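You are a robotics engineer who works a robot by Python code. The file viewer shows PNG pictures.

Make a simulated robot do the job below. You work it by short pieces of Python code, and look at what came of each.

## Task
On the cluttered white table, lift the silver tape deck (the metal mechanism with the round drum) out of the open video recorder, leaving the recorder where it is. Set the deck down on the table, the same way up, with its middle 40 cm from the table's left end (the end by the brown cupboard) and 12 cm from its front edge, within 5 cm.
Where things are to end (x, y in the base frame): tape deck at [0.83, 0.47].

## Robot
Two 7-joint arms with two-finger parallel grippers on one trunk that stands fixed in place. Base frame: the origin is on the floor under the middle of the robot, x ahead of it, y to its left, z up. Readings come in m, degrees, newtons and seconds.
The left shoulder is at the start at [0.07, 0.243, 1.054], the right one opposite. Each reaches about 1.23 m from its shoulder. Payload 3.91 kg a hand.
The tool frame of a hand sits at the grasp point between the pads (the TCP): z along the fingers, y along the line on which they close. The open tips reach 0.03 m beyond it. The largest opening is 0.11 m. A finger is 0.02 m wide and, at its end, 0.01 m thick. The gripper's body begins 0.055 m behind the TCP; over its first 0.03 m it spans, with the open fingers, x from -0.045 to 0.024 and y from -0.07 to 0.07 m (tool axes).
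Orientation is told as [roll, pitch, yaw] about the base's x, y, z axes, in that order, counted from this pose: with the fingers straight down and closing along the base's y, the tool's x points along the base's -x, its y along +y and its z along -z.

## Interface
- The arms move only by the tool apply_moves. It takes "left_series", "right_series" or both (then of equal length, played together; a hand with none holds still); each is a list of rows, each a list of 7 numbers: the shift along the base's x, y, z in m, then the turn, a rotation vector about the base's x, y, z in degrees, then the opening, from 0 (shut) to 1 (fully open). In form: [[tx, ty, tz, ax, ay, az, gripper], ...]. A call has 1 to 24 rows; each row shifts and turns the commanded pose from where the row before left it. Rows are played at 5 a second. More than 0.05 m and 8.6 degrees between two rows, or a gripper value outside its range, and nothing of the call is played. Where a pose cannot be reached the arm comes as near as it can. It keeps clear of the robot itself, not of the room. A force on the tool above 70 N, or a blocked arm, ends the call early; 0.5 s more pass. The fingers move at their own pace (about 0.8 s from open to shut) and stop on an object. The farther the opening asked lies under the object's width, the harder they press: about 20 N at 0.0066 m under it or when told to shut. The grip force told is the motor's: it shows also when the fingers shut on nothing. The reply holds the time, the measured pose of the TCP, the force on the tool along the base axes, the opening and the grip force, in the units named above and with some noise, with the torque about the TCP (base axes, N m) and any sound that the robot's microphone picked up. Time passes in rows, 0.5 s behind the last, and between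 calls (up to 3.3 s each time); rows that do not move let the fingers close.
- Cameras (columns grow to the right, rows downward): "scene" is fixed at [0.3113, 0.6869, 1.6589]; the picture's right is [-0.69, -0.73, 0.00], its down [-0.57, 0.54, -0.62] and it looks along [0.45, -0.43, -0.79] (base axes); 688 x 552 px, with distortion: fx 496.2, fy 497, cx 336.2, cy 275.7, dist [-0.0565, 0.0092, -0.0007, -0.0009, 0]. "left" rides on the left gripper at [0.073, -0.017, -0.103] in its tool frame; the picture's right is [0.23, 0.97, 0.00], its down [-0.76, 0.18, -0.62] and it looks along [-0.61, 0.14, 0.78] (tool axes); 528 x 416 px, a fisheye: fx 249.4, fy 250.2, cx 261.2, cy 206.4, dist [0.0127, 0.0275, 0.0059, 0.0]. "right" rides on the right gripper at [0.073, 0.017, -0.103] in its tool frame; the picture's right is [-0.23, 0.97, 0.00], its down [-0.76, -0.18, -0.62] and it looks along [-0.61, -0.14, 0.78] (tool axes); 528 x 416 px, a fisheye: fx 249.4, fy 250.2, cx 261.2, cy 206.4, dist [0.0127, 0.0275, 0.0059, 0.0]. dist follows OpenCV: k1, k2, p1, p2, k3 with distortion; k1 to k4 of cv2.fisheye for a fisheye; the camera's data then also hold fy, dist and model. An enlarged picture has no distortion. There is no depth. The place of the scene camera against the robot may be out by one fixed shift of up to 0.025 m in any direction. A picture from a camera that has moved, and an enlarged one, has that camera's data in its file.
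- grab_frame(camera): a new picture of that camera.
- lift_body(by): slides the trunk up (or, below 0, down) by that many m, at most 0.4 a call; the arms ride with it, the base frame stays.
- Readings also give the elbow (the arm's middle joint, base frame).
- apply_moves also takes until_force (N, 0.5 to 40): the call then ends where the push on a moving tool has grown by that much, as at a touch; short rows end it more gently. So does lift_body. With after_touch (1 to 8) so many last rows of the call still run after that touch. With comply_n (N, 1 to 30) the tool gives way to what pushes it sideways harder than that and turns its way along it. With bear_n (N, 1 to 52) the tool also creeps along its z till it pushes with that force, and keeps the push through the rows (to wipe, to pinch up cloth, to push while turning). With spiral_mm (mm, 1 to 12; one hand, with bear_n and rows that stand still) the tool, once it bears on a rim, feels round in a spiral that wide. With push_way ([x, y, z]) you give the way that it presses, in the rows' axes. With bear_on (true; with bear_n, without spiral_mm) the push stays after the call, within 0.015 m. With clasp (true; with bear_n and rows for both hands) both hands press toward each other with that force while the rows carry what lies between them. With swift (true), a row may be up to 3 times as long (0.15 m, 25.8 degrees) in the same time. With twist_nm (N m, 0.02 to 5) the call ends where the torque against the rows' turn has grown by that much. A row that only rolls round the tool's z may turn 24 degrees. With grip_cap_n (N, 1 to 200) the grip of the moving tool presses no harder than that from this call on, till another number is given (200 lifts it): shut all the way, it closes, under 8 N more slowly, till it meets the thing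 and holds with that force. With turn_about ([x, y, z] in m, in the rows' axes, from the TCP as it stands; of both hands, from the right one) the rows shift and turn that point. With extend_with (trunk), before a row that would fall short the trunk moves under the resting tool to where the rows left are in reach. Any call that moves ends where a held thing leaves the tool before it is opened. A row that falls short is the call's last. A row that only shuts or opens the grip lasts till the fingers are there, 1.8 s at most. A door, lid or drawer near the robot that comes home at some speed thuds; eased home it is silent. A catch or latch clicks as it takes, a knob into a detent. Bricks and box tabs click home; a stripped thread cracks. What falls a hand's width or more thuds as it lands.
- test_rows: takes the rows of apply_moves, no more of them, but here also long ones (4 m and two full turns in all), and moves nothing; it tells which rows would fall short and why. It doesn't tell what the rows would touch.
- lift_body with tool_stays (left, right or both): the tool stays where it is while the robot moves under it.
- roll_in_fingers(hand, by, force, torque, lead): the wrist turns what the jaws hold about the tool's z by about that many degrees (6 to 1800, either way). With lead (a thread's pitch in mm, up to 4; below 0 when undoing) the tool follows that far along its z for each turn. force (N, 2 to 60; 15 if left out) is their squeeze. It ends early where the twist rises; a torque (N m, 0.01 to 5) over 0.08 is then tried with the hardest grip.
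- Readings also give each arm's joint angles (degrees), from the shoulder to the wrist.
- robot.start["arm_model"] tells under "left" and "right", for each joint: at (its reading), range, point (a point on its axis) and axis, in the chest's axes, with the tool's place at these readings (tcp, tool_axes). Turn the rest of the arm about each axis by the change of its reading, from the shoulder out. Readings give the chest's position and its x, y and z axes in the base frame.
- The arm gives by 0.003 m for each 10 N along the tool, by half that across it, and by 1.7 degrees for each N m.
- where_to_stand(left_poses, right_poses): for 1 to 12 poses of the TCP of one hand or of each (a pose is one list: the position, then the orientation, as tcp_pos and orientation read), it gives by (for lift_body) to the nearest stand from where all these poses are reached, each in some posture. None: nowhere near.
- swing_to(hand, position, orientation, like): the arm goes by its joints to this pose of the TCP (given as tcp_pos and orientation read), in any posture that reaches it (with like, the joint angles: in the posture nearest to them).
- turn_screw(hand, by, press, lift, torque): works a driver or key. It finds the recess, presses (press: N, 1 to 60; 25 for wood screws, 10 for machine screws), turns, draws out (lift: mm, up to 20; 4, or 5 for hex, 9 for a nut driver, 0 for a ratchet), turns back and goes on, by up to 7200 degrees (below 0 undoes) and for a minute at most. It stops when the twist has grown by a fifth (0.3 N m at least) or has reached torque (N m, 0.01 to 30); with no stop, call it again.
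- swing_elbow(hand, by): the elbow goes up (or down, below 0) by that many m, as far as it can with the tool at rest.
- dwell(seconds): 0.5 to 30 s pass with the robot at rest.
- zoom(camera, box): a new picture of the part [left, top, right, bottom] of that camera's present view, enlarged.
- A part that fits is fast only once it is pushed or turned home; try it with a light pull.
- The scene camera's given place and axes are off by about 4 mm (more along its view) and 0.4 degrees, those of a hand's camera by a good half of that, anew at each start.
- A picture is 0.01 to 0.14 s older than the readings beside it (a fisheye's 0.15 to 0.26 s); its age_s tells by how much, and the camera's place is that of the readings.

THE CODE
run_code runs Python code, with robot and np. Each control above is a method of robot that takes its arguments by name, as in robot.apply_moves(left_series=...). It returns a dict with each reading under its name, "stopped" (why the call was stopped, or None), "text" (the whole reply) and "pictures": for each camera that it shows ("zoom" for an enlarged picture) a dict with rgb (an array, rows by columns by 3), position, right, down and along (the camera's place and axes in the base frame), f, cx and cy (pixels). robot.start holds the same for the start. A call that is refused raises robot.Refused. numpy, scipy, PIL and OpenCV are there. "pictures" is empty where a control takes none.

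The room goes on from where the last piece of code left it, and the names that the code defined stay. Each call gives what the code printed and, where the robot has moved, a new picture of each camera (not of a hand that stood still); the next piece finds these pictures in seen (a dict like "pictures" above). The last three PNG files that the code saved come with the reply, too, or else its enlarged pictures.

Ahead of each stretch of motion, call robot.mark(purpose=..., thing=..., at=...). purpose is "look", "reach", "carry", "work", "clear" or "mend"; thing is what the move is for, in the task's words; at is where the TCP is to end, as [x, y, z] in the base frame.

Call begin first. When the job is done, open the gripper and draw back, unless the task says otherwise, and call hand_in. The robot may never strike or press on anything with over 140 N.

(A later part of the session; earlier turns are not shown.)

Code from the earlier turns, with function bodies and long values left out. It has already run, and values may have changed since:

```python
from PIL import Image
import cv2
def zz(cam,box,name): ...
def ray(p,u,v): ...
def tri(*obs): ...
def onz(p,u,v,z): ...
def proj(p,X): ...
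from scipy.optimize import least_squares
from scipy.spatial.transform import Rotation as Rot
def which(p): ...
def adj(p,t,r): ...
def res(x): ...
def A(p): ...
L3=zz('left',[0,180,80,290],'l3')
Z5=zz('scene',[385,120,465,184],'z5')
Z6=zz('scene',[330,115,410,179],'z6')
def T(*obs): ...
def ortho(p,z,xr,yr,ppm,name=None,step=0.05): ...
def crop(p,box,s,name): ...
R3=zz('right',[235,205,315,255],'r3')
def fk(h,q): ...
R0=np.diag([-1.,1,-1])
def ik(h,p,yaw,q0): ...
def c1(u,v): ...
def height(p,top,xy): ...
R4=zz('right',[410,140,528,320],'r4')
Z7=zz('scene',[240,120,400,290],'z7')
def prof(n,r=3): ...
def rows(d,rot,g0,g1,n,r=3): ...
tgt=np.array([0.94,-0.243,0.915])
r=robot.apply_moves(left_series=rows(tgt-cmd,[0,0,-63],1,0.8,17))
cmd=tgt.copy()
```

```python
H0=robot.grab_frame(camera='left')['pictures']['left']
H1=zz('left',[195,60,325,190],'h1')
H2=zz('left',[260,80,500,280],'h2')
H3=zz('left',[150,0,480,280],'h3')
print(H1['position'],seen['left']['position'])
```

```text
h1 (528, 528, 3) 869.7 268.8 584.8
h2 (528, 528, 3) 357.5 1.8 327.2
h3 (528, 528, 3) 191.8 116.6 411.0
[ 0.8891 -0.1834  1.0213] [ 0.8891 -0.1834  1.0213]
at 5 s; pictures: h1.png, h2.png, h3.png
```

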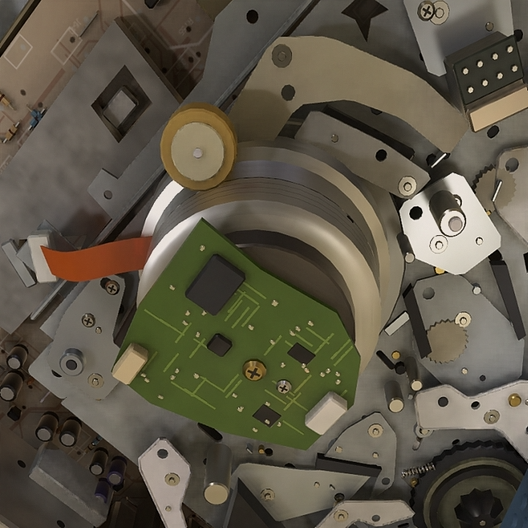

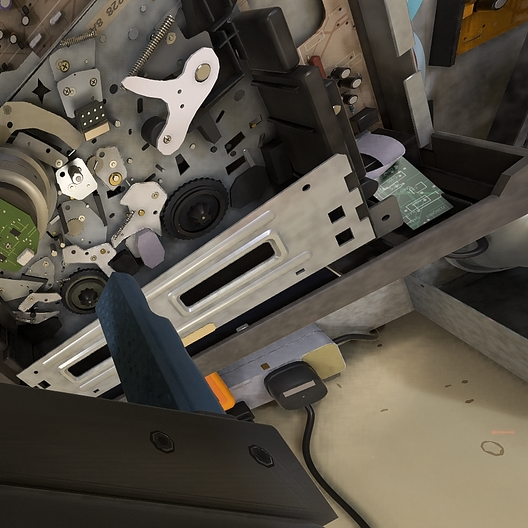

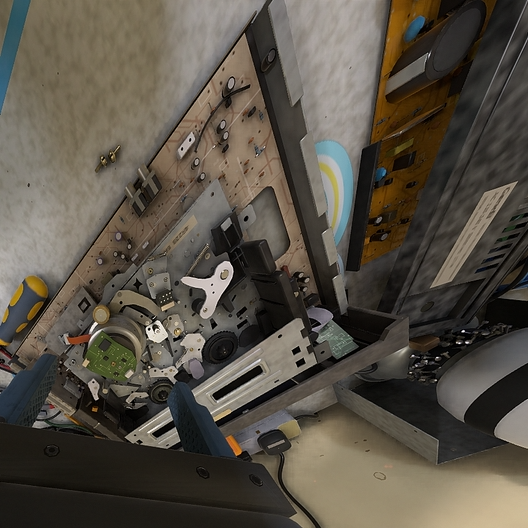

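```python
P={}
for n,h,c in [('gold',(254,370),(541,198)),('silver',(284,387),(472,172)),('chip',(215,286),(631,300)),('chip2',(219,345),(622,236)),('pcbcorner',(201,218),(655,392)),('whiteconn',(327,415),(372,108)),('beige',(129,366),(833,218)),('roller',(197,154),(644,580)),('post1',(455,225),(61,466)),('post2',(417,386),(88,276)),('post3',(396,405),(126,261)),('post4',(216,493),(625,78)),('nut',(71,364),(985,418)),('screwarm',(282,55),(440,793)),('head',(349,216),(301,490)),('s5',(407,186),(136,624)),('s6',(333,136),(313,695))]:
    X,e=T((H1,*h),(Z5,*c1(*c)));P[n]=X;print(n,X,e)
print('nut',T((R3,119,352),(H1,71,364)))
print('screw arm',T((R3,464,305),(H1,282,55)))
print('sq hole1',T((H2,345,235),(Z6,230,208)),T((H2,345,235),(L3,258,375)))
print('round',T((H2,306,187),(Z6,339,269)))
print('clip',T((H2,242,327),(Z6,345,89)))
ortho(H1,0.81,(0.87,1.02),(-0.32,-0.17),6000,'o1',0.01)
ortho(H0,0.821,(0.85,1.2),(-0.42,-0.02),2500,'o2',0.05);
```

```text
gold [ 0.9475 -0.2574  0.8158] [0.0009, 0.0009]
silver [ 0.9566 -0.2566  0.8146] [0.0007, 0.0007]
chip [ 0.9259 -0.2453  0.8208] [0.0009, 0.0009]
chip2 [ 0.9363 -0.2574  0.8171] [0.001, 0.001]
pcbcorner [ 0.9142 -0.2354  0.8207] [0.0009, 0.0009]
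whiteconn [ 0.9696 -0.2546  0.8168] [0.0007, 0.0007]
beige [ 0.9223 -0.2757  0.818 ] [0.001, 0.001]
roller [ 0.907  -0.2293  0.8034] [0.0009, 0.0009]
post1 [ 0.9655 -0.2023  0.799 ] [0.0006, 0.0006]
post2 [ 0.9943 -0.2411  0.7879] [0.0003, 0.0003]
post3 [ 0.9958 -0.2503  0.7842] [0.0006, 0.0006]
post4 [ 0.9696 -0.3027  0.7967] [0.001, 0.001]
nut [ 0.9147 -0.3026  0.7817] [0.0011, 0.0011]
screwarm [ 0.9105 -0.2033  0.7871] [0.0007, 0.0007]
head [ 0.9441 -0.2173  0.8001] [0.0009, 0.0009]
s5 [ 0.9544 -0.2051  0.7827] [0.0006, 0.0006]
s6 [ 0.9319 -0.2084  0.7846] [0.001, 0.001]
nut (array([ 0.9138, -0.3027,  0.7815]), [0.0008, 0.0008])
screw arm (array([ 0.9098, -0.2036,  0.7881]), [0.0, 0.0])
sq hole1 (array([ 1.103 , -0.1196,  0.8203]), [0.0003, 0.0003]) (array([ 1.1013, -0.1203,  0.8216]), [0.0005, 0.0005])
round (array([ 1.0563, -0.1228,  0.8202]), [0.0001, 0.0001])
clip (array([ 1.1237, -0.194 ,  0.8198]), [0.0006, 0.0006])
at 5 s; pictures: o1.png, o2.png
```

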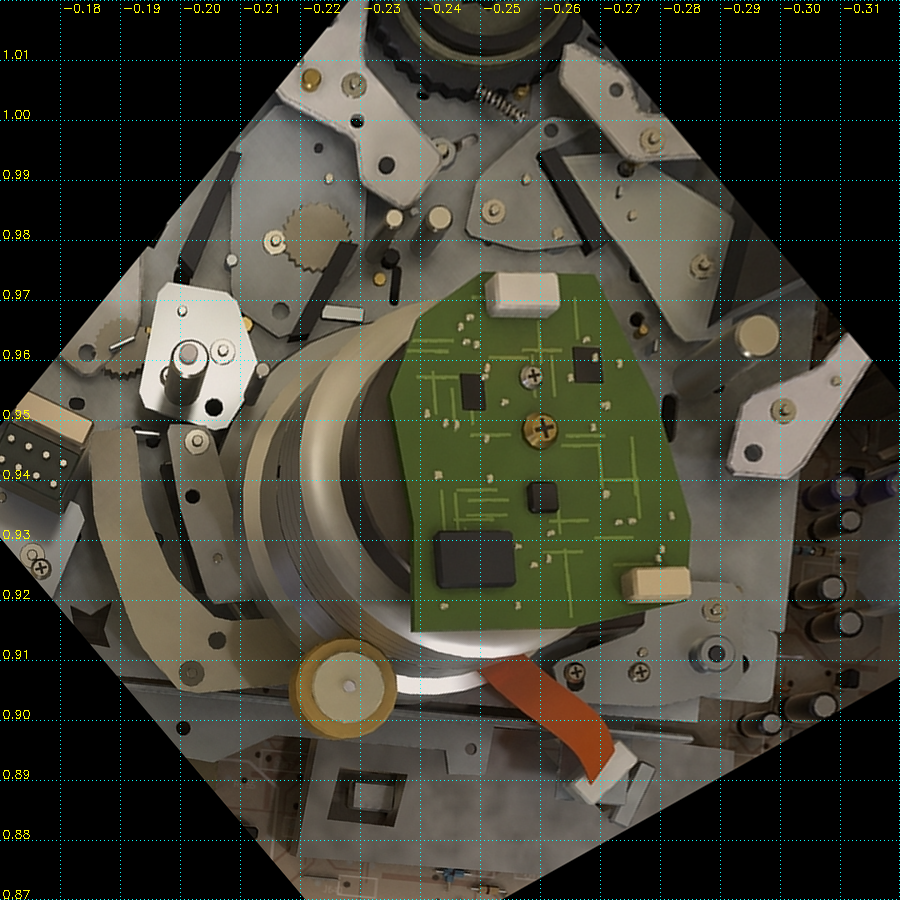

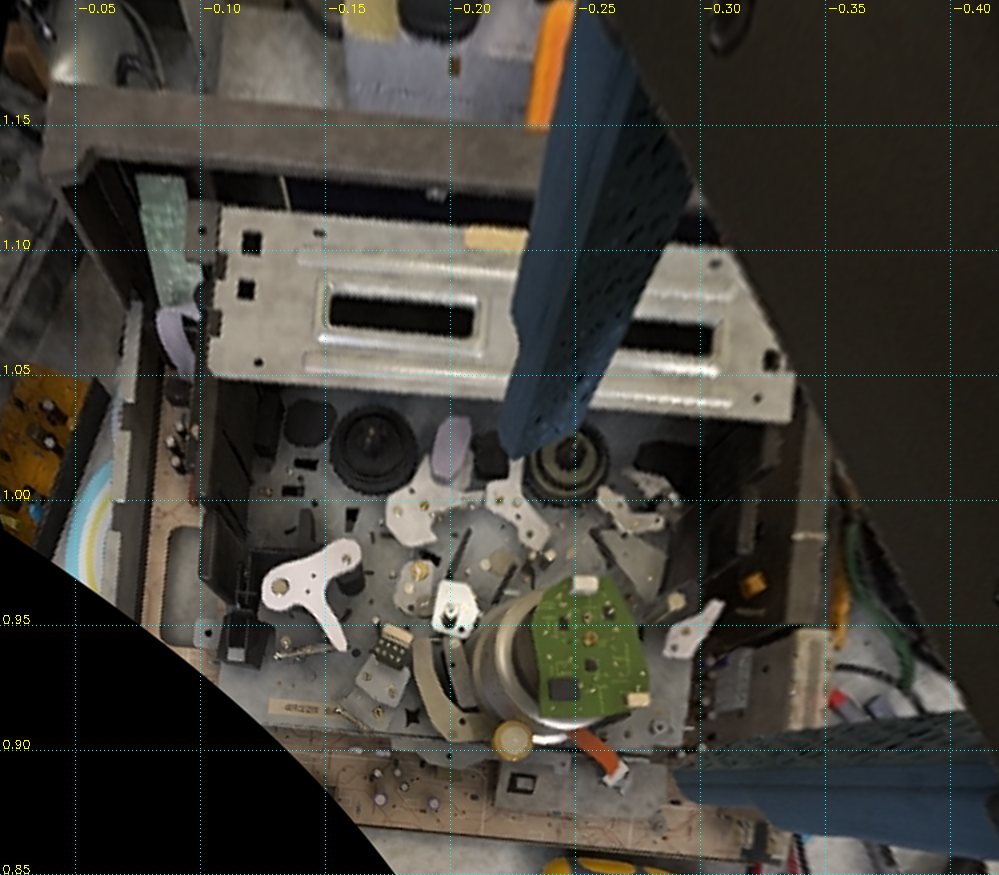

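```python
crop(H1,(110,110,430,470),3,'c2')
```

```text
at 5 s; pictures: c2.png
```

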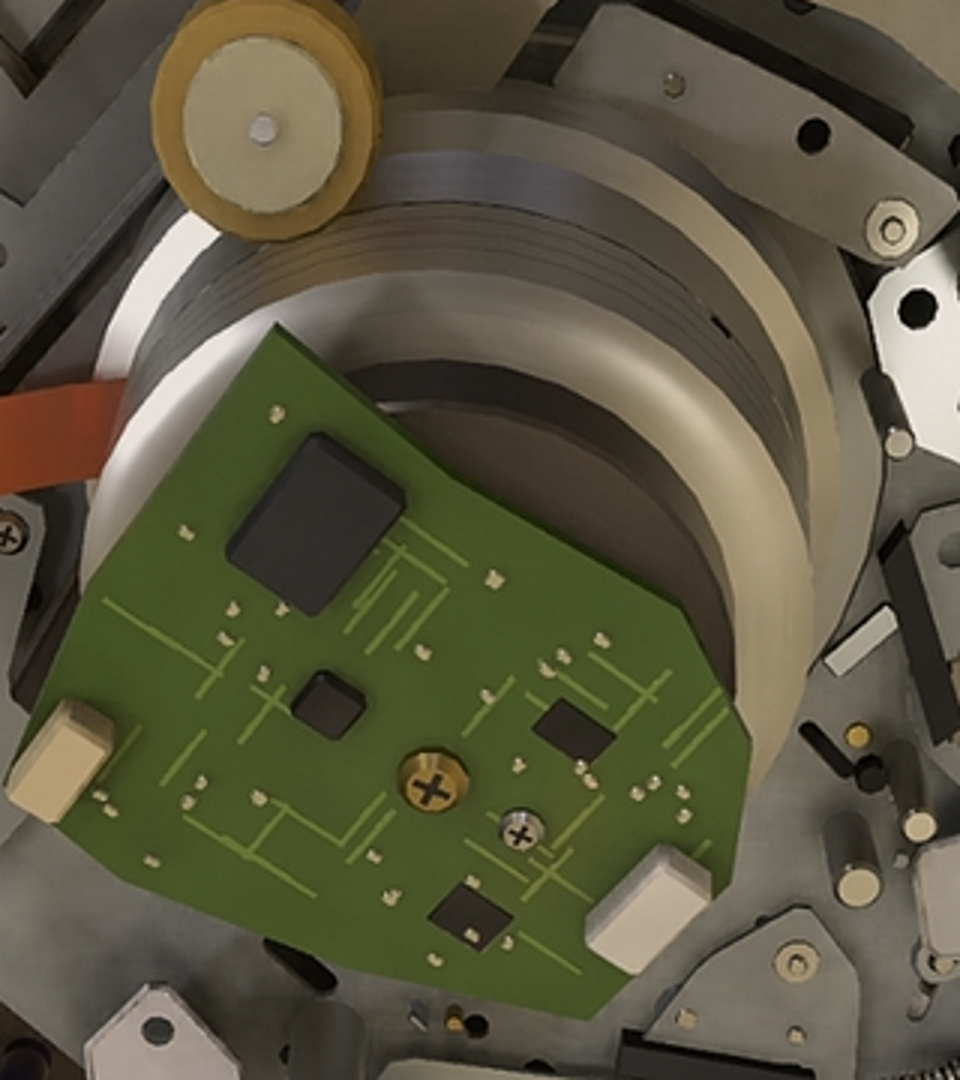

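```python
def c2(u,v): return 110+u/3-1/3,110+v/3-1/3
topH=[(82,570),(110,460),(175,370),(270,300),(440,268),(560,290),(660,345),(745,435),(800,560),(810,640),(790,730)]
topS=[(232,285),(247,340),(300,400),(400,447),(520,468),(650,462),(750,428),(800,370),(265,237)]
ledH=[(95,370),(130,285),(190,212),(440,108),(560,125),(680,190),(770,280),(820,380),(838,480)]
ledS=[(168,470),(190,530),(260,595),(350,638),(450,662),(530,668),(185,420)]
def circ(c,n,r,N=720):
    n=n/np.linalg.norm(n);a=np.cross(n,[0,1,0]);a/=np.linalg.norm(a);b=np.cross(n,a);t=np.linspace(0,2*np.pi,N)
    return c+r*(np.outer(np.cos(t),a)+np.outer(np.sin(t),b))
def cres(c,n,r,obs):
    out=[]
    for p,u,v in obs:
        o,d=ray(A(p),u,v);X=o+d*((c-o)@n)/(d@n);out.append(np.linalg.norm(X-c)-r)
    return out
def f(x):
    n=np.array([x[3],x[4],1]);n/=np.linalg.norm(n)
    return np.array(cres(x[:3],n,x[5],[(H1,*c2(*a)) for a in topH]+[(Z5,*c1(*a)) for a in topS])+cres(x[:3]-n*x[6],n,x[7],[(H1,*c2(*a)) for a in ledH]+[(Z5,*c1(*a)) for a in ledS]))*1000
s2=least_squares(f,[0.94,-0.25,0.805,0.1,-0.1,0.031,0.02,0.034]);print(s2.x,s2.fun.round(1))
for z in (0.802,0.805,0.808):
    def g(x):
        n=np.array([x[2],x[3],1]);n/=np.linalg.norm(n);c=np.array([x[0],x[1],z])
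        return np.r_[np.array(cres(c,n,x[4],[(H1,*c2(*a)) for a in topH]))*1000,(x[2]-0.12)*50,(x[3]+0.08)*50]
    print(z,least_squares(g,[0.94,-0.25,0.1,-0.1,0.031]).x)
print(robot.grab_frame(camera='left')['text'])
```

```text
[ 0.9427 -0.2505  0.8069  0.0805 -0.0663  0.031   0.0216  0.0355] [ 0.6  1.1  1.2  1.3  0.4 -0.2 -0.8 -1.3 -1.1 -0.6 -0.5  1.   0.5  0.6
  0.3 -0.4 -0.5 -0.4 -1.2  0.1 -1.2 -0.5 -0.1  0.6  0.4 -0.2 -0.3 -0.3
 -0.3  0.9  0.5  0.2  0.1 -0.1 -0.4  0.5]
0.802 [ 0.943  -0.2526  0.1117 -0.0815  0.032 ]
0.805 [ 0.9422 -0.2517  0.1119 -0.0815  0.0315]
0.808 [ 0.9415 -0.2507  0.1121 -0.0814  0.0311]
taken
at 5 s; pictures: none, as the robot has not moved
```

```python
n=np.array([0.1,-0.075,1]);n/=np.linalg.norm(n);c0=np.array([0.9475,-0.2574,0.8148])
outl=[(277,322),(85,590),(8,780),(125,880),(350,975),(590,1018),(730,880),(752,740),(680,603),(450,472)]
Q=[]
for a in outl:
    o,d=ray(A(H1),*c2(*a));Q.append(o+d*((c0-o)@n)/(d@n))
Q=np.array(Q);print(Q)
ct=np.array([0.9422,-0.2511,0.807])+n*0.009
for ang in (20,24,27,31):
    a=np.radians(ang);u=np.array([np.cos(a),np.sin(a)]);w=np.array([-u[1],u[0]])
    print(ang,np.c_[(Q[:,:2]-ct[:2])@u,(Q[:,:2]-ct[:2])@w][[0,1,2,3,6,7,8]].T*1000)
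tp=np.array(r['left_tcp_pos']);Rt=Rot.from_euler('xyz',r['left_orientation'],degrees=True).as_matrix()@R0
im=cv2.resize(H0['rgb'],None,fx=3,fy=3,interpolation=cv2.INTER_CUBIC)
for sy in(-1,1):
    for sx in(-1,1):
        for zt in (0.03,0.0):
            uv=proj(A(H0),tp+Rt@[sx*0.01,sy*0.044,zt])[0];cv2.circle(im,(int(uv[0]*3+1),int(uv[1]*3+1)),3,(255,0,0),-1)
Image.fromarray(im[300:850,300:1250]).save('c3.png')
```

```text
[[ 0.9136 -0.2358  0.8198]
 [ 0.9146 -0.2625  0.8177]
 [ 0.9192 -0.2809  0.8159]
 [ 0.9325 -0.2828  0.8144]
 [ 0.9538 -0.2783  0.8126]
 [ 0.9737 -0.2681  0.8114]
 [ 0.9734 -0.2493  0.8128]
 [ 0.9652 -0.2382  0.8145]
 [ 0.9521 -0.2331  0.8162]
 [ 0.9308 -0.2365  0.818 ]]
20 [[-22.2417 -30.4504 -32.3913 -20.6159  29.3417  25.4648  14.8477]
 [ 25.04    -0.3765 -19.2261 -25.5284  -8.0067   5.1838  14.5124]]
24 [[-20.4408 -30.4025 -33.6535 -22.3464  28.7117  25.7643  15.8239]
 [ 26.5305   1.7485 -16.9197 -24.0281 -10.0339   3.3948  13.4413]]
27 [[-19.0243 -30.2693 -34.4929 -23.5733  28.1472  25.9067  16.5057]
 [ 27.5639   3.3372 -15.1352 -22.8257 -11.5228   2.0418  12.5947]]
31 [[-17.0552 -29.9628 -35.4647 -25.1082  27.2748  25.986   17.344 ]
 [ 28.8238   5.4406 -12.6923 -21.1257 -13.4582   0.2296  11.4127]]
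at 5 s; pictures: c3.png
```

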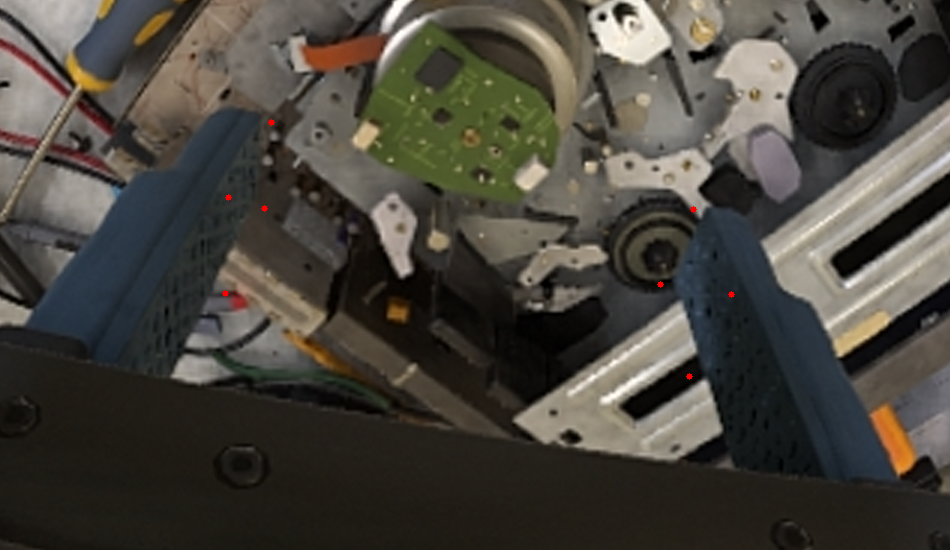

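```python
a=np.radians(27);U=np.array([np.cos(a),np.sin(a),0]);W=np.array([-U[1],U[0],0])
G=np.array([0.9409,-0.2483,0.8195])
robot.mark(purpose='reach',thing='tape deck',at=G.tolist())
def show(r):
    print(r['stopped'],r['clock'],'pos',r['left_tcp_pos'],'ori',r['left_orientation'],'F',r['left_contact_force'],'T',r['left_ft_torque'],'w',r['left_gripper_width'],'gf',r['left_gripper_force'])
d=G+[0,0,0.03]-np.array(r['left_tcp_pos'])
r=robot.apply_moves(left_series=rows(d,W*1.5,0.8,0.73,5,2));show(r)
d=G-np.array(r['left_tcp_pos'])
if r['stopped'] is None and np.linalg.norm(d[:2])<0.006:
    r=robot.apply_moves(left_series=rows(d,[0,0,0],0.73,0.73,5,1),until_force=4);show(r)
H4=zz('left',[150,70,370,270],'h4')
```

```text
None 6.2 pos [0.9423, -0.2461, 0.8476] ori [-1.7, -0.1, -63.0] F [0.0, -0.7, -0.9] T [-0.03, 0.01, 0.0] w 0.0807 gf 0.2
None 7.8 pos [0.9416, -0.2506, 0.8198] ori [-1.4, 0.0, -63.0] F [-0.7, 0.4, 0.7] T [-0.03, 0.0, -0.01] w 0.0807 gf 0.1
h4 (528, 528, 3) 506.5 267.0 356.9
at 8 s; pictures: scene, left, h4.png
```

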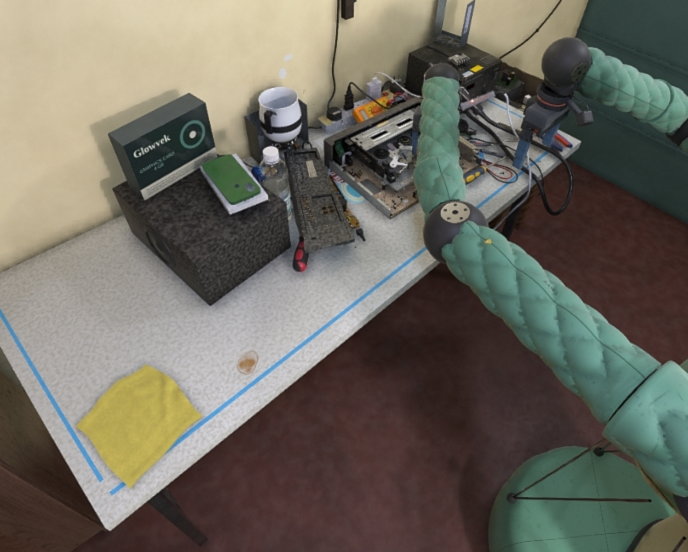

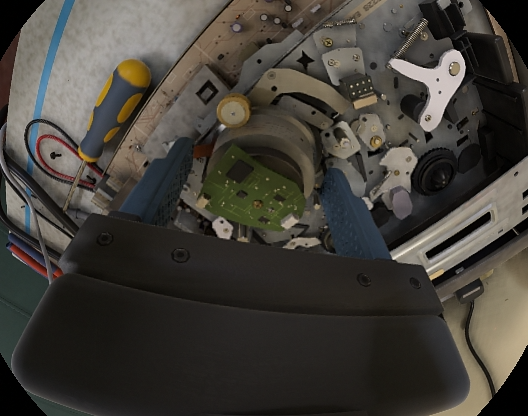

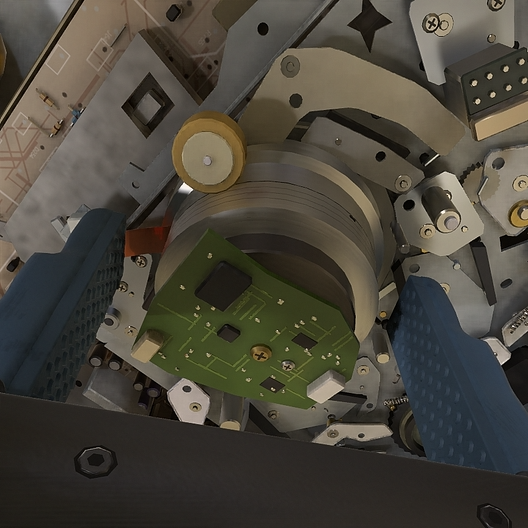

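```python
for nm,h4,h,c in [('gold',(261,353),(254,370),(541,198)),('roller',(207,160),(197,154),(644,580)),('head',(353,218),(349,216),(301,490)),('screwarm',(290,65),(282,55),(440,793)),('post1',(450,221),(455,225),(61,466))]:
    print(nm,T((H4,*h4),(Z5,*c1(*c))),T((H4,*h4),(H1,*h)),proj(A(H4),P[nm]))
im=H4['rgb'].copy()
for X in circ(np.array([0.9422,-0.2511,0.807]),n,0.031,60):
    uv=proj(A(H4),X)[0];cv2.circle(im,(int(uv[0]),int(uv[1])),1,(255,0,0),-1)
tp=np.array(r['left_tcp_pos']);Rt=Rot.from_euler('xyz',r['left_orientation'],degrees=True).as_matrix()@R0
for sy in(-0.04,0.04,-0.031,0.031):
    uv=proj(A(H4),[tp+Rt@[sx,sy,zt] for sx,zt in((0.01,0),(0.01,0.03),(-0.01,0.03),(-0.01,0))]);cv2.polylines(im,[uv.astype(np.int32)],False,(0,255,255),1)
Image.fromarray(im).resize((1056,1056)).save('c4.png')
print(Rt.T@(np.array([0.9413,-0.2504,0.798])-tp))
```

```text
gold (array([ 0.9491, -0.2605,  0.8131]), [0.0014, 0.0014]) (array([ 0.9453, -0.2569,  0.8194]), [0.0005, 0.0005]) [[268.2526 350.4028]]
roller (array([ 0.907 , -0.23  ,  0.8032]), [0.0014, 0.0014]) (array([ 0.9053, -0.2278,  0.8129]), [0.0003, 0.0003]) [[214.8584 157.7841]]
head (array([ 0.9456, -0.2195,  0.7978]), [0.001, 0.001]) (array([ 0.9414, -0.2172,  0.8066]), [0.0006, 0.0006]) [[359.6129 213.3536]]
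screwarm (array([ 0.9107, -0.2046,  0.7862]), [0.0012, 0.0012]) (array([ 0.9073, -0.2021,  0.8116]), [0.0007, 0.0007]) [[298.1761  61.3053]]
post1 (array([ 0.966 , -0.2036,  0.7974]), [0.0011, 0.0011]) (array([ 0.9668, -0.2036,  0.7938]), [0.0006, 0.0006]) [[458.0141 220.9563]]
[0.0003 0.0004 0.0218]
at 8 s; pictures: c4.png
```

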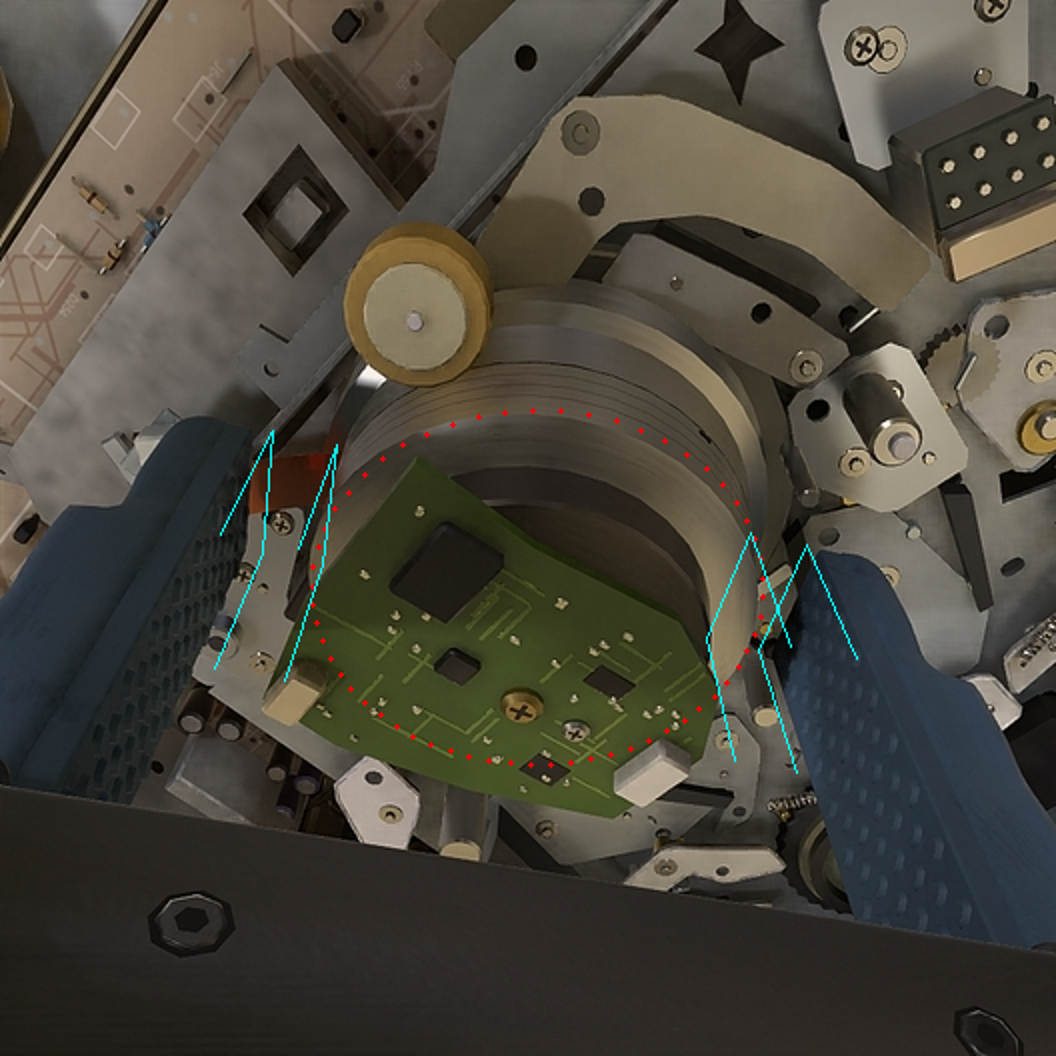

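```python
r=robot.apply_moves(left_series=[[0,0,0,0,0,0,0]]);show(r)
ortho(L3,0.821,(1.04,1.2),(-0.25,-0.02),4000,'o1',0.01)
ortho(Z6,0.821,(1.04,1.2),(-0.25,-0.02),4000,'o2',0.01)
H5=zz('left',[150,70,370,270],'h5');F5=robot.grab_frame(camera='left')['pictures']['left']
```

```text
None 8.8 pos [0.9415, -0.25, 0.8199] ori [-0.5, 0.2, -63.3] F [0.6, 0.9, 0.9] T [0.23, -0.43, -0.12] w 0.0634 gf 19.0
h5 (528, 528, 3) 506.5 267.0 356.9
at 9 s; pictures: scene, left, o1.png, o2.png, h5.png
```

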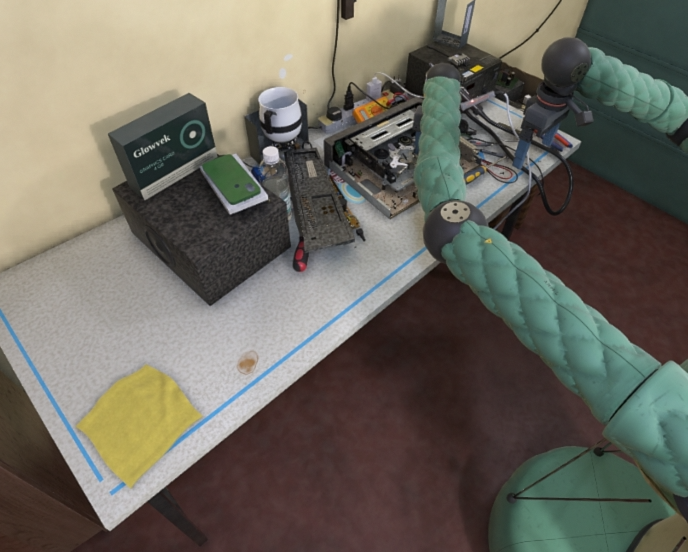

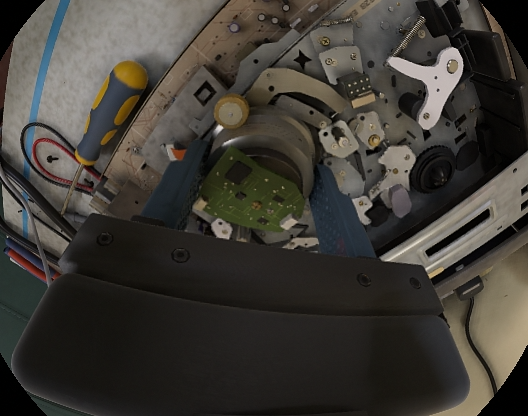

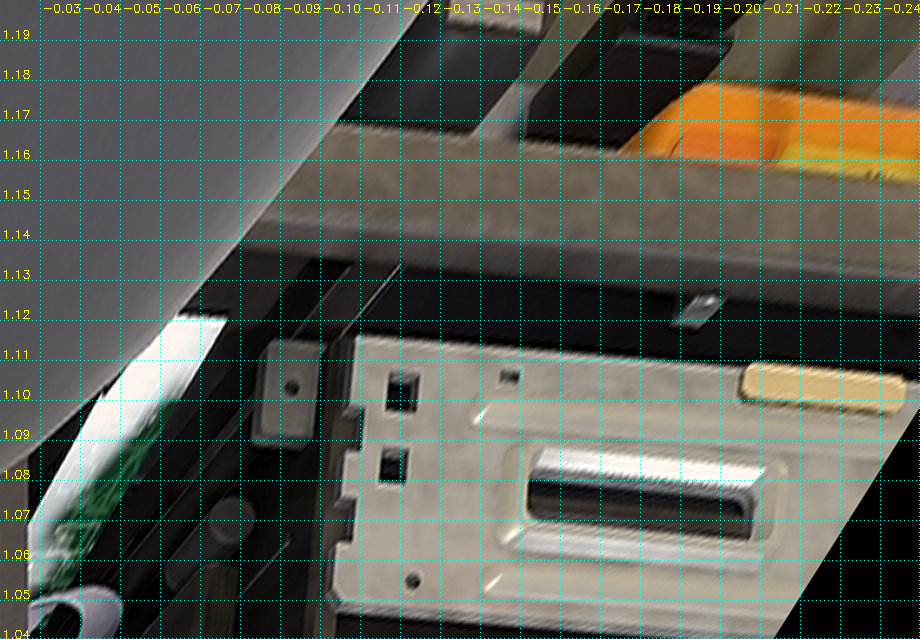

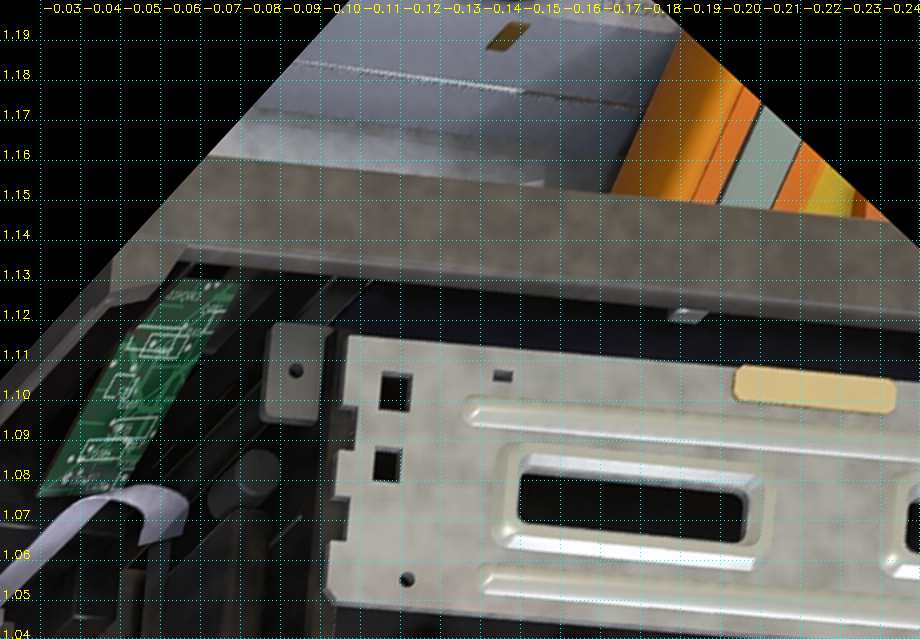

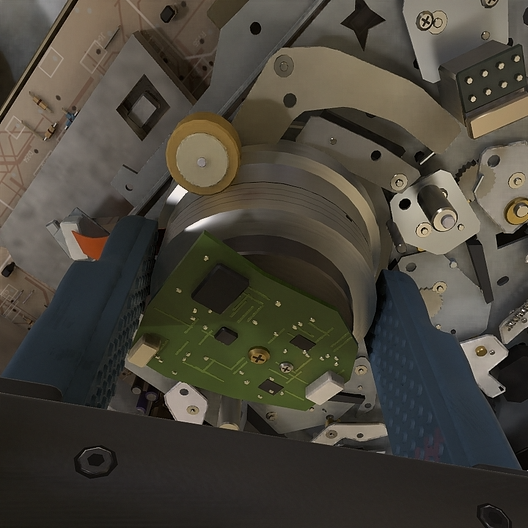

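```python
H6=zz('left',[165,125,255,215],'h6');H7=zz('left',[270,135,360,225],'h7')
R5=zz('right',[215,170,335,260],'r5')
```

```text
h6 (528, 528, 3) 1337.9 561.0 476.4
h7 (528, 528, 3) 1343.0 -47.6 418.5
r5 (528, 528, 3) 1058.3 201.0 225.2
at 9 s; pictures: h6.png, h7.png, r5.png
```

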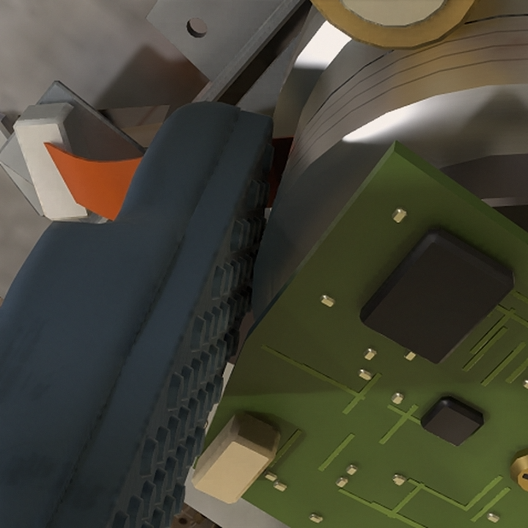

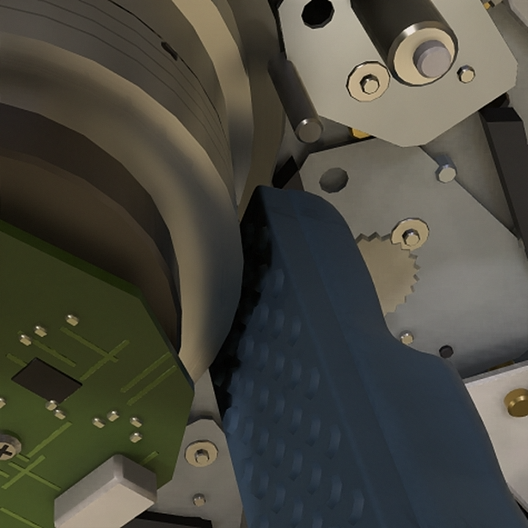

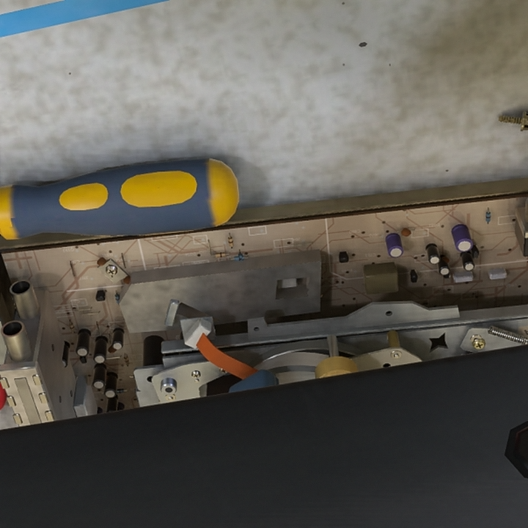

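```python
robot.mark(purpose='carry',thing='tape deck',at=[0.765,0.43,0.80])
rr=[[-0.0*1,0,0.004,*(-W*0.5),0],[-0.001,0,0.004,*(-W*0.5),0],[-0.0015,0,0.004,*(-W*0.5),0],[-0.0015,0,0.004,*(-W*0.5),0]]
rr=[[float(v) for v in a] for a in rr]
r=robot.apply_moves(left_series=rr,until_force=22);show(r);print(r['text'][-300:])
H8=zz('left',[150,70,370,270],'h8');R6=zz('right',[215,170,335,260],'r6');Z8=zz('scene',[330,115,410,179],'z8')
```

```text
None 10.2 pos [0.9366, -0.2488, 0.8339] ori [-0.3, -0.1, -62.8] F [-0.2, 0.0, -8.2] T [-0.14, 0.31, 0.08] w 0.0614 gf 19.5
119.3, 92.1, -115.5, 68.1]
right_elbow: [0.444, -0.6274, 0.9754]
left joints allow a turn about the tool's z of: [160.0, -180.0]
trunk travel left (down, up): [-0.499, 0.441]
chest position: [0.0126, -0.0036, 1.0547]
chest axes: [[0.9999, 0.0, -0.0117], [0.0, 1.0, 0.0042], [0.0117, -0.0042, 0.9999]]
h8 (528, 528, 3) 506.5 267.0 356.9
r6 (528, 528, 3) 1058.3 201.0 225.2
z8 (548, 688, 3) 4194.2 55.5 1365.2
at 10 s; pictures: scene, left, h8.png, r6.png, z8.png
```

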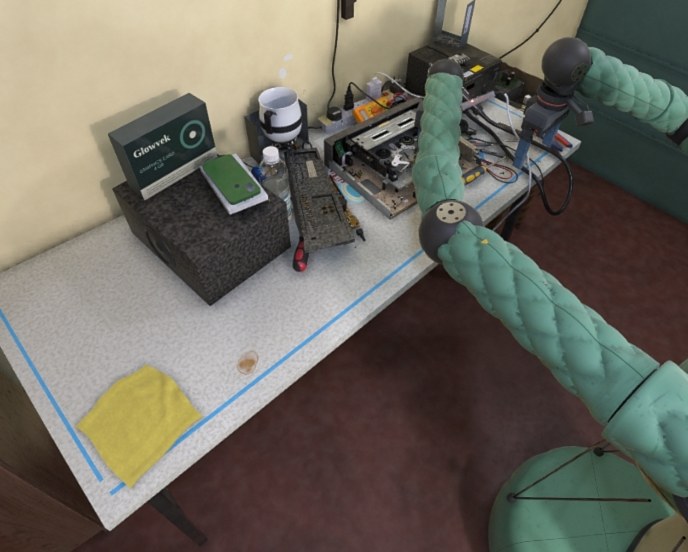

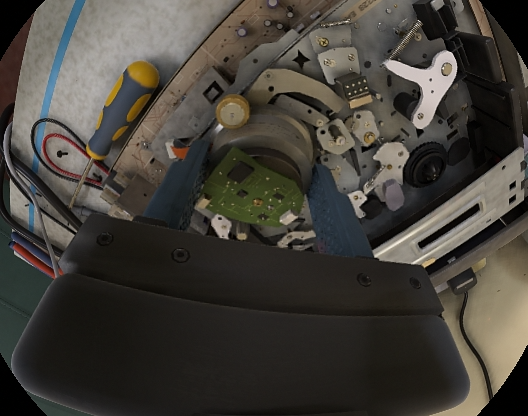

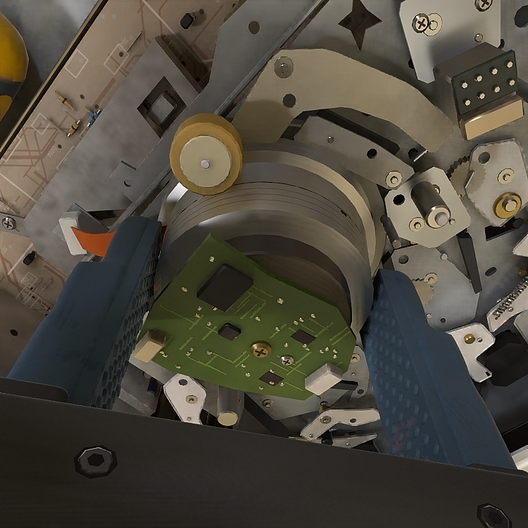

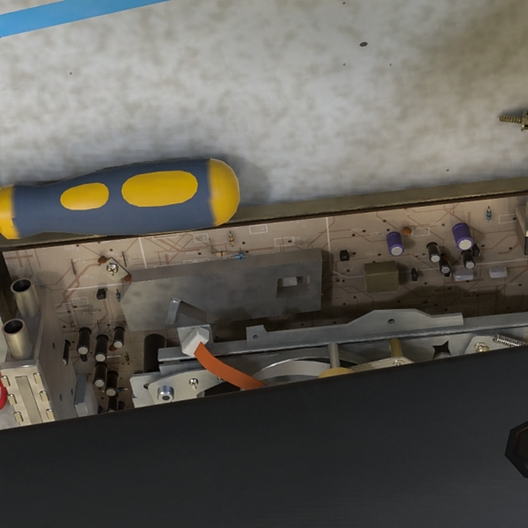

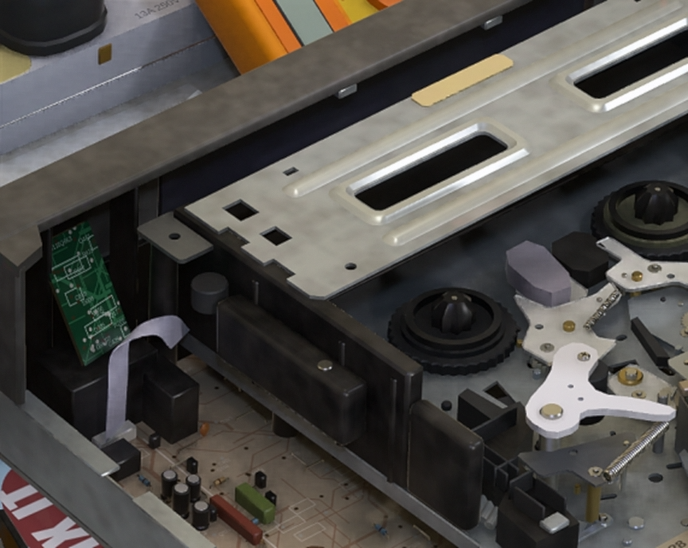

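```python
D={}
D['sq1']=T((H2,345,235),(Z6,230,208),(L3,258,375))[0]
D['sq2']=T((H2,337,214),(Z6,265,235),(L3,245,358))[0]
D['rh']=T((H2,306,187),(Z6,339,269),(L3,209,329))[0]
D['lug']=T((H2,386,217),(Z6,164,232),(L3,312,379))[0]
D['ss']=T((L3,274,299),(Z6,312,371))[0]
D['piv']=T((H2,203,72),(L3,135,207),(Z6,536,423))[0]
for k,uv in dict(gold=(258,355),roller=(201,162),head=(349,218),screwarm=(283,65),post1=(447,221)).items():
    D[k]=onz(A(H5),*uv,P[k][2])
D['nut']=onz(A(R5),169,385,0.7815)
def pose(obs,x0=np.zeros(6),c=np.array([0.9413,-0.2504,0.798])):
    def f(x):
        R=Rot.from_rotvec(x[3:]).as_matrix()
        return np.concatenate([proj(A(p),R@(D[k]-c)+c+x[:3])[0]-[u,v] for k,p,u,v in obs])
    s=least_squares(f,x0);R=Rot.from_rotvec(s.x[3:]).as_matrix()
    print('shift',s.x[:3],'rot',np.degrees(s.x[3:]),'rms',np.sqrt(np.mean(s.fun**2)))
    return lambda X:(np.array(X)-c)@R.T+c+s.x[:3]
g=pose([('sq1',Z8,240,210),('sq2',Z8,276,236),('rh',Z8,350,266),('lug',Z8,174,236),('ss',Z8,325,365),('piv',Z8,551,411),('gold',H8,260,350),('roller',H8,205,163),('head',H8,343,212),('screwarm',H8,284,67),('post1',H8,441,219),('nut',R6,165,393)])
CORN=np.array([[0.917,-0.085,0.77],[0.898,-0.318,0.77],[1.116,-0.101,0.77],[1.097,-0.335,0.77],[1.114,-0.10,0.813],[1.095,-0.35,0.813]])
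print(g(CORN)-CORN)
```

```text
shift [-0.0038 -0.0005  0.0078] rot [0.1631 2.9069 0.0653] rms 1.3748160111239665
[[-0.0054 -0.0005  0.0095]
 [-0.0051 -0.0005  0.0098]
 [-0.0056 -0.0002 -0.0006]
 [-0.0054 -0.0003 -0.0003]
 [-0.0034 -0.0004 -0.0005]
 [-0.0032 -0.0004 -0.0003]]
at 10 s; pictures: none, as the robot has not moved
```

```python
F8=robot.grab_frame(camera='left')['pictures']['left']
r=robot.dwell(seconds=1.0);show(r)
H9=zz('left',[150,70,370,270],'h9')
def track(p,q,uv,w=14,s=30):
    u,v=int(round(uv[0])),int(round(uv[1]))
    a=cv2.cvtColor(p['rgb'],cv2.COLOR_RGB2GRAY);b=cv2.cvtColor(q['rgb'],cv2.COLOR_RGB2GRAY)
    a=cv2.copyMakeBorder(a,80,80,80,80,cv2.BORDER_CONSTANT);b=cv2.copyMakeBorder(b,80,80,80,80,cv2.BORDER_CONSTANT);u+=80;v+=80
    m=cv2.matchTemplate(b[v-w-s:v+w+s+1,u-w-s:u+w+s+1],a[v-w:v+w+1,u-w:u+w+1],cv2.TM_CCOEFF_NORMED)
    j,i=np.unravel_index(m[1:-1,1:-1].argmax(),m[1:-1,1:-1].shape);j+=1;i+=1
    du=0.5*(m[j,i-1]-m[j,i+1])/(m[j,i-1]-2*m[j,i]+m[j,i+1]);dv=0.5*(m[j-1,i]-m[j+1,i])/(m[j-1,i]-2*m[j,i]+m[j+1,i])
    return uv[0]+i-s+du,uv[1]+j-s+dv,m[j,i]
FE={'gold':((258,355),0.8158),'silver':((286,367),0.8146),'roller':((201,162),0.8034),'head':((349,218),0.800),'screwarm':((283,65),0.7875),'post1':((447,221),0.799),'s5':((398,183),0.7827),'s6':((332,141),0.7846),'chip2':((227,336),0.8171),'beige':((145,350),0.818),'white':((323,387),0.8168),'star':((364,22),0.7748),'tab':((129,187),0.771),'hole':((255,28),0.771),'s7':((426,21),0.785)}
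for k,(uv,z) in FE.items(): D[k]=onz(A(H5),*uv,z)
def inhand(Hn):
    obs=[]
    for k,(uv,z) in FE.items():
        u,v,sc=track(H5,Hn,uv)
        if sc>0.7: obs.append((k,H5,u,v))
    print(len(obs),end=' ');return pose(obs)
inhand(H8);inhand(H9);
```

```text
None 11.2 pos [0.9367, -0.249, 0.8338] ori [-0.2, -0.1, -62.8] F [0.2, 0.0, -8.2] T [-0.17, 0.34, 0.06] w 0.0614 gf 19.4
h9 (528, 528, 3) 506.5 267.0 356.9
14 shift [ 0.0005 -0.0009 -0.0047] rot [ 0.4262  2.9269 -0.5016] rms 0.5967865293966776
14 shift [ 0.0006 -0.0008 -0.0047] rot [ 0.3843  3.0101 -0.4896] rms 0.6068353471766034
at 11 s; pictures: scene, h9.png
```

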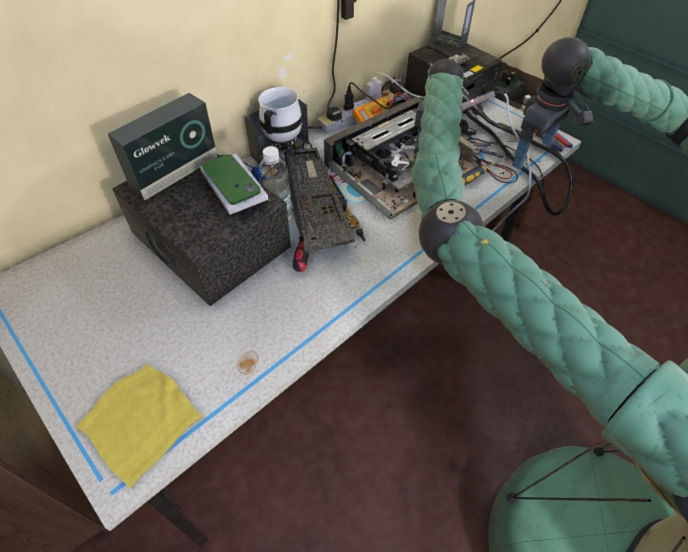

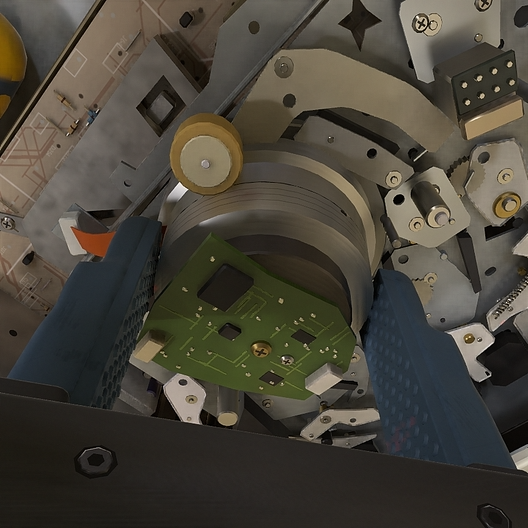

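```python
r=robot.apply_moves(left_series=[[0,0,0.003,0,0,0,0]]*2,until_force=15);show(r)
H10=zz('left',[150,70,370,270],'h10');Z9=zz('scene',[330,115,410,179],'z9')
inhand(H10)
for k,uv in dict(sq1=(240,210),rh=(350,266),piv=(551,411)).items(): print(k,uv,track(Z8,Z9,uv))
```

```text
None 12.0 pos [0.9341, -0.2484, 0.8394] ori [-0.3, -0.1, -62.7] F [0.1, 1.0, -8.4] T [-0.24, 0.41, 0.11] w 0.0614 gf 20.0
h10 (528, 528, 3) 506.5 267.0 356.9
z9 (548, 688, 3) 4194.2 55.5 1365.2
12 shift [ 0.0004 -0.0008 -0.0051] rot [ 0.5133  3.9667 -1.3263] rms 0.7907334372293197
sq1 (240, 210) (np.float64(240.7381693124771), np.float64(205.86351208388805), np.float32(0.99074954))
rh (350, 266) (np.float64(349.6590649187565), np.float64(259.203711271286), np.float32(0.98109514))
piv (551, 411) (np.float64(549.8581773042679), np.float64(400.5738254189491), np.float32(0.9703555))
at 12 s; pictures: scene, left, h10.png, z9.png
```

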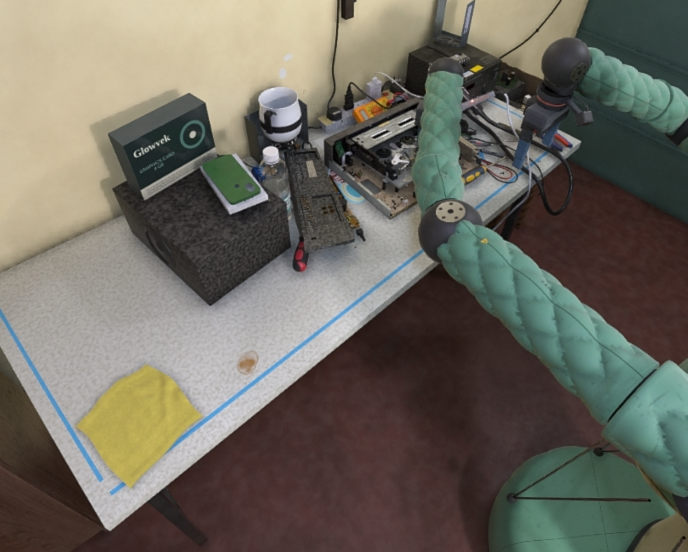

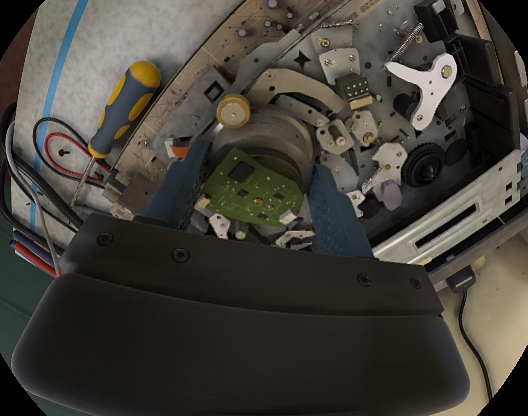

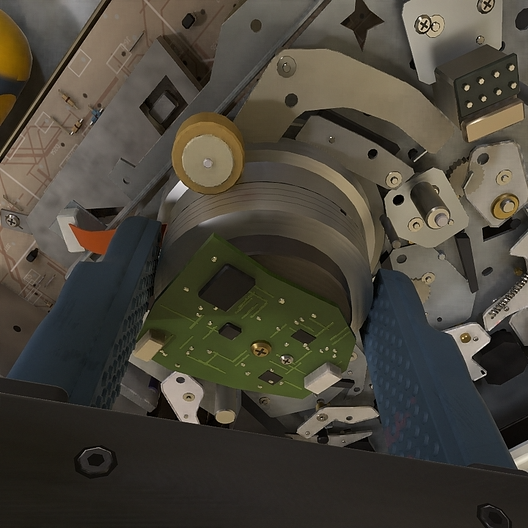

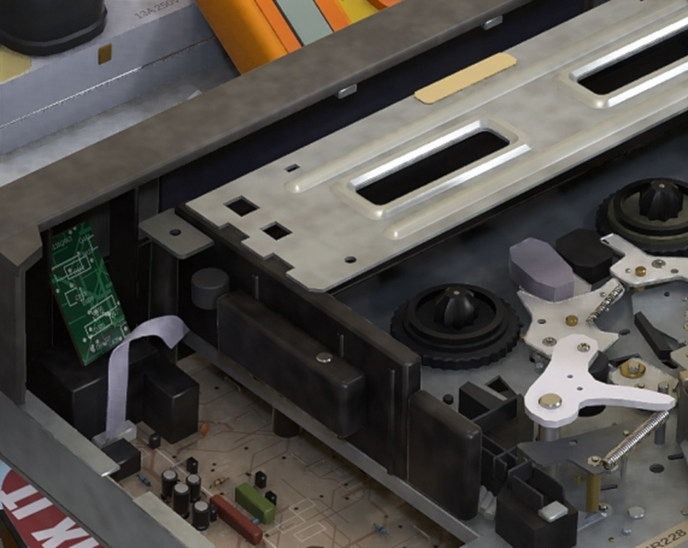

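```python
r=robot.apply_moves(left_series=[[0,0,0.0015,0.15,-1.0,0,0]]*3,until_force=15);show(r)
H11=zz('left',[150,70,370,270],'h11');Z10=zz('scene',[330,115,410,179],'z10')
inhand(H11)
obs=[]
for k,uv in dict(sq1=(240,210),sq2=(276,236),rh=(350,266),lug=(174,236),ss=(325,365),piv=(551,411)).items():
    u,v,sc=track(Z8,Z10,uv,s=50);print(k,uv,round(u,1),round(v,1),sc);obs.append((k,Z10,u,v))
for k,(uv,z) in FE.items():
    u,v,sc=track(H5,H11,uv)
    if sc>0.7: obs.append((k,H11,u,v))
g=pose(obs);print(g(CORN)-CORN)
```

```text
None 13.1 pos [0.935, -0.2503, 0.844] ori [2.7, -0.5, -62.9] F [-1.4, 1.2, -7.5] T [-0.06, 0.31, 0.09] w 0.0621 gf 20.0
h11 (528, 528, 3) 506.5 267.0 356.9
z10 (548, 688, 3) 4194.2 55.5 1365.2
8 shift [-0.0003 -0.0005 -0.0078] rot [-0.7651  9.272  -3.6725] rms 2.7930423578389925
sq1 (240, 210) 240.8 189.7 0.9574267
sq2 (276, 236) 274.0 214.0 0.9729271
rh (350, 266) 344.7 242.2 0.96584755
lug (174, 236) 174.2 214.8 0.9162857
ss (325, 365) 315.5 338.1 0.9562013
piv (551, 411) 537.9 382.9 0.97619975
shift [-0.0028  0.0013  0.0146] rot [ 0.8798  5.8193 -2.9992] rms 3.1522564753092324
[[ 0.0033  0.0028  0.0193]
 [-0.0089  0.0042  0.0183]
 [ 0.0012 -0.0074 -0.0012]
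 [-0.0111 -0.006  -0.0022]
 [ 0.0056 -0.008  -0.0012]
 [-0.0075 -0.0067 -0.0024]]
at 13 s; pictures: scene, left, h11.png, z10.png
```

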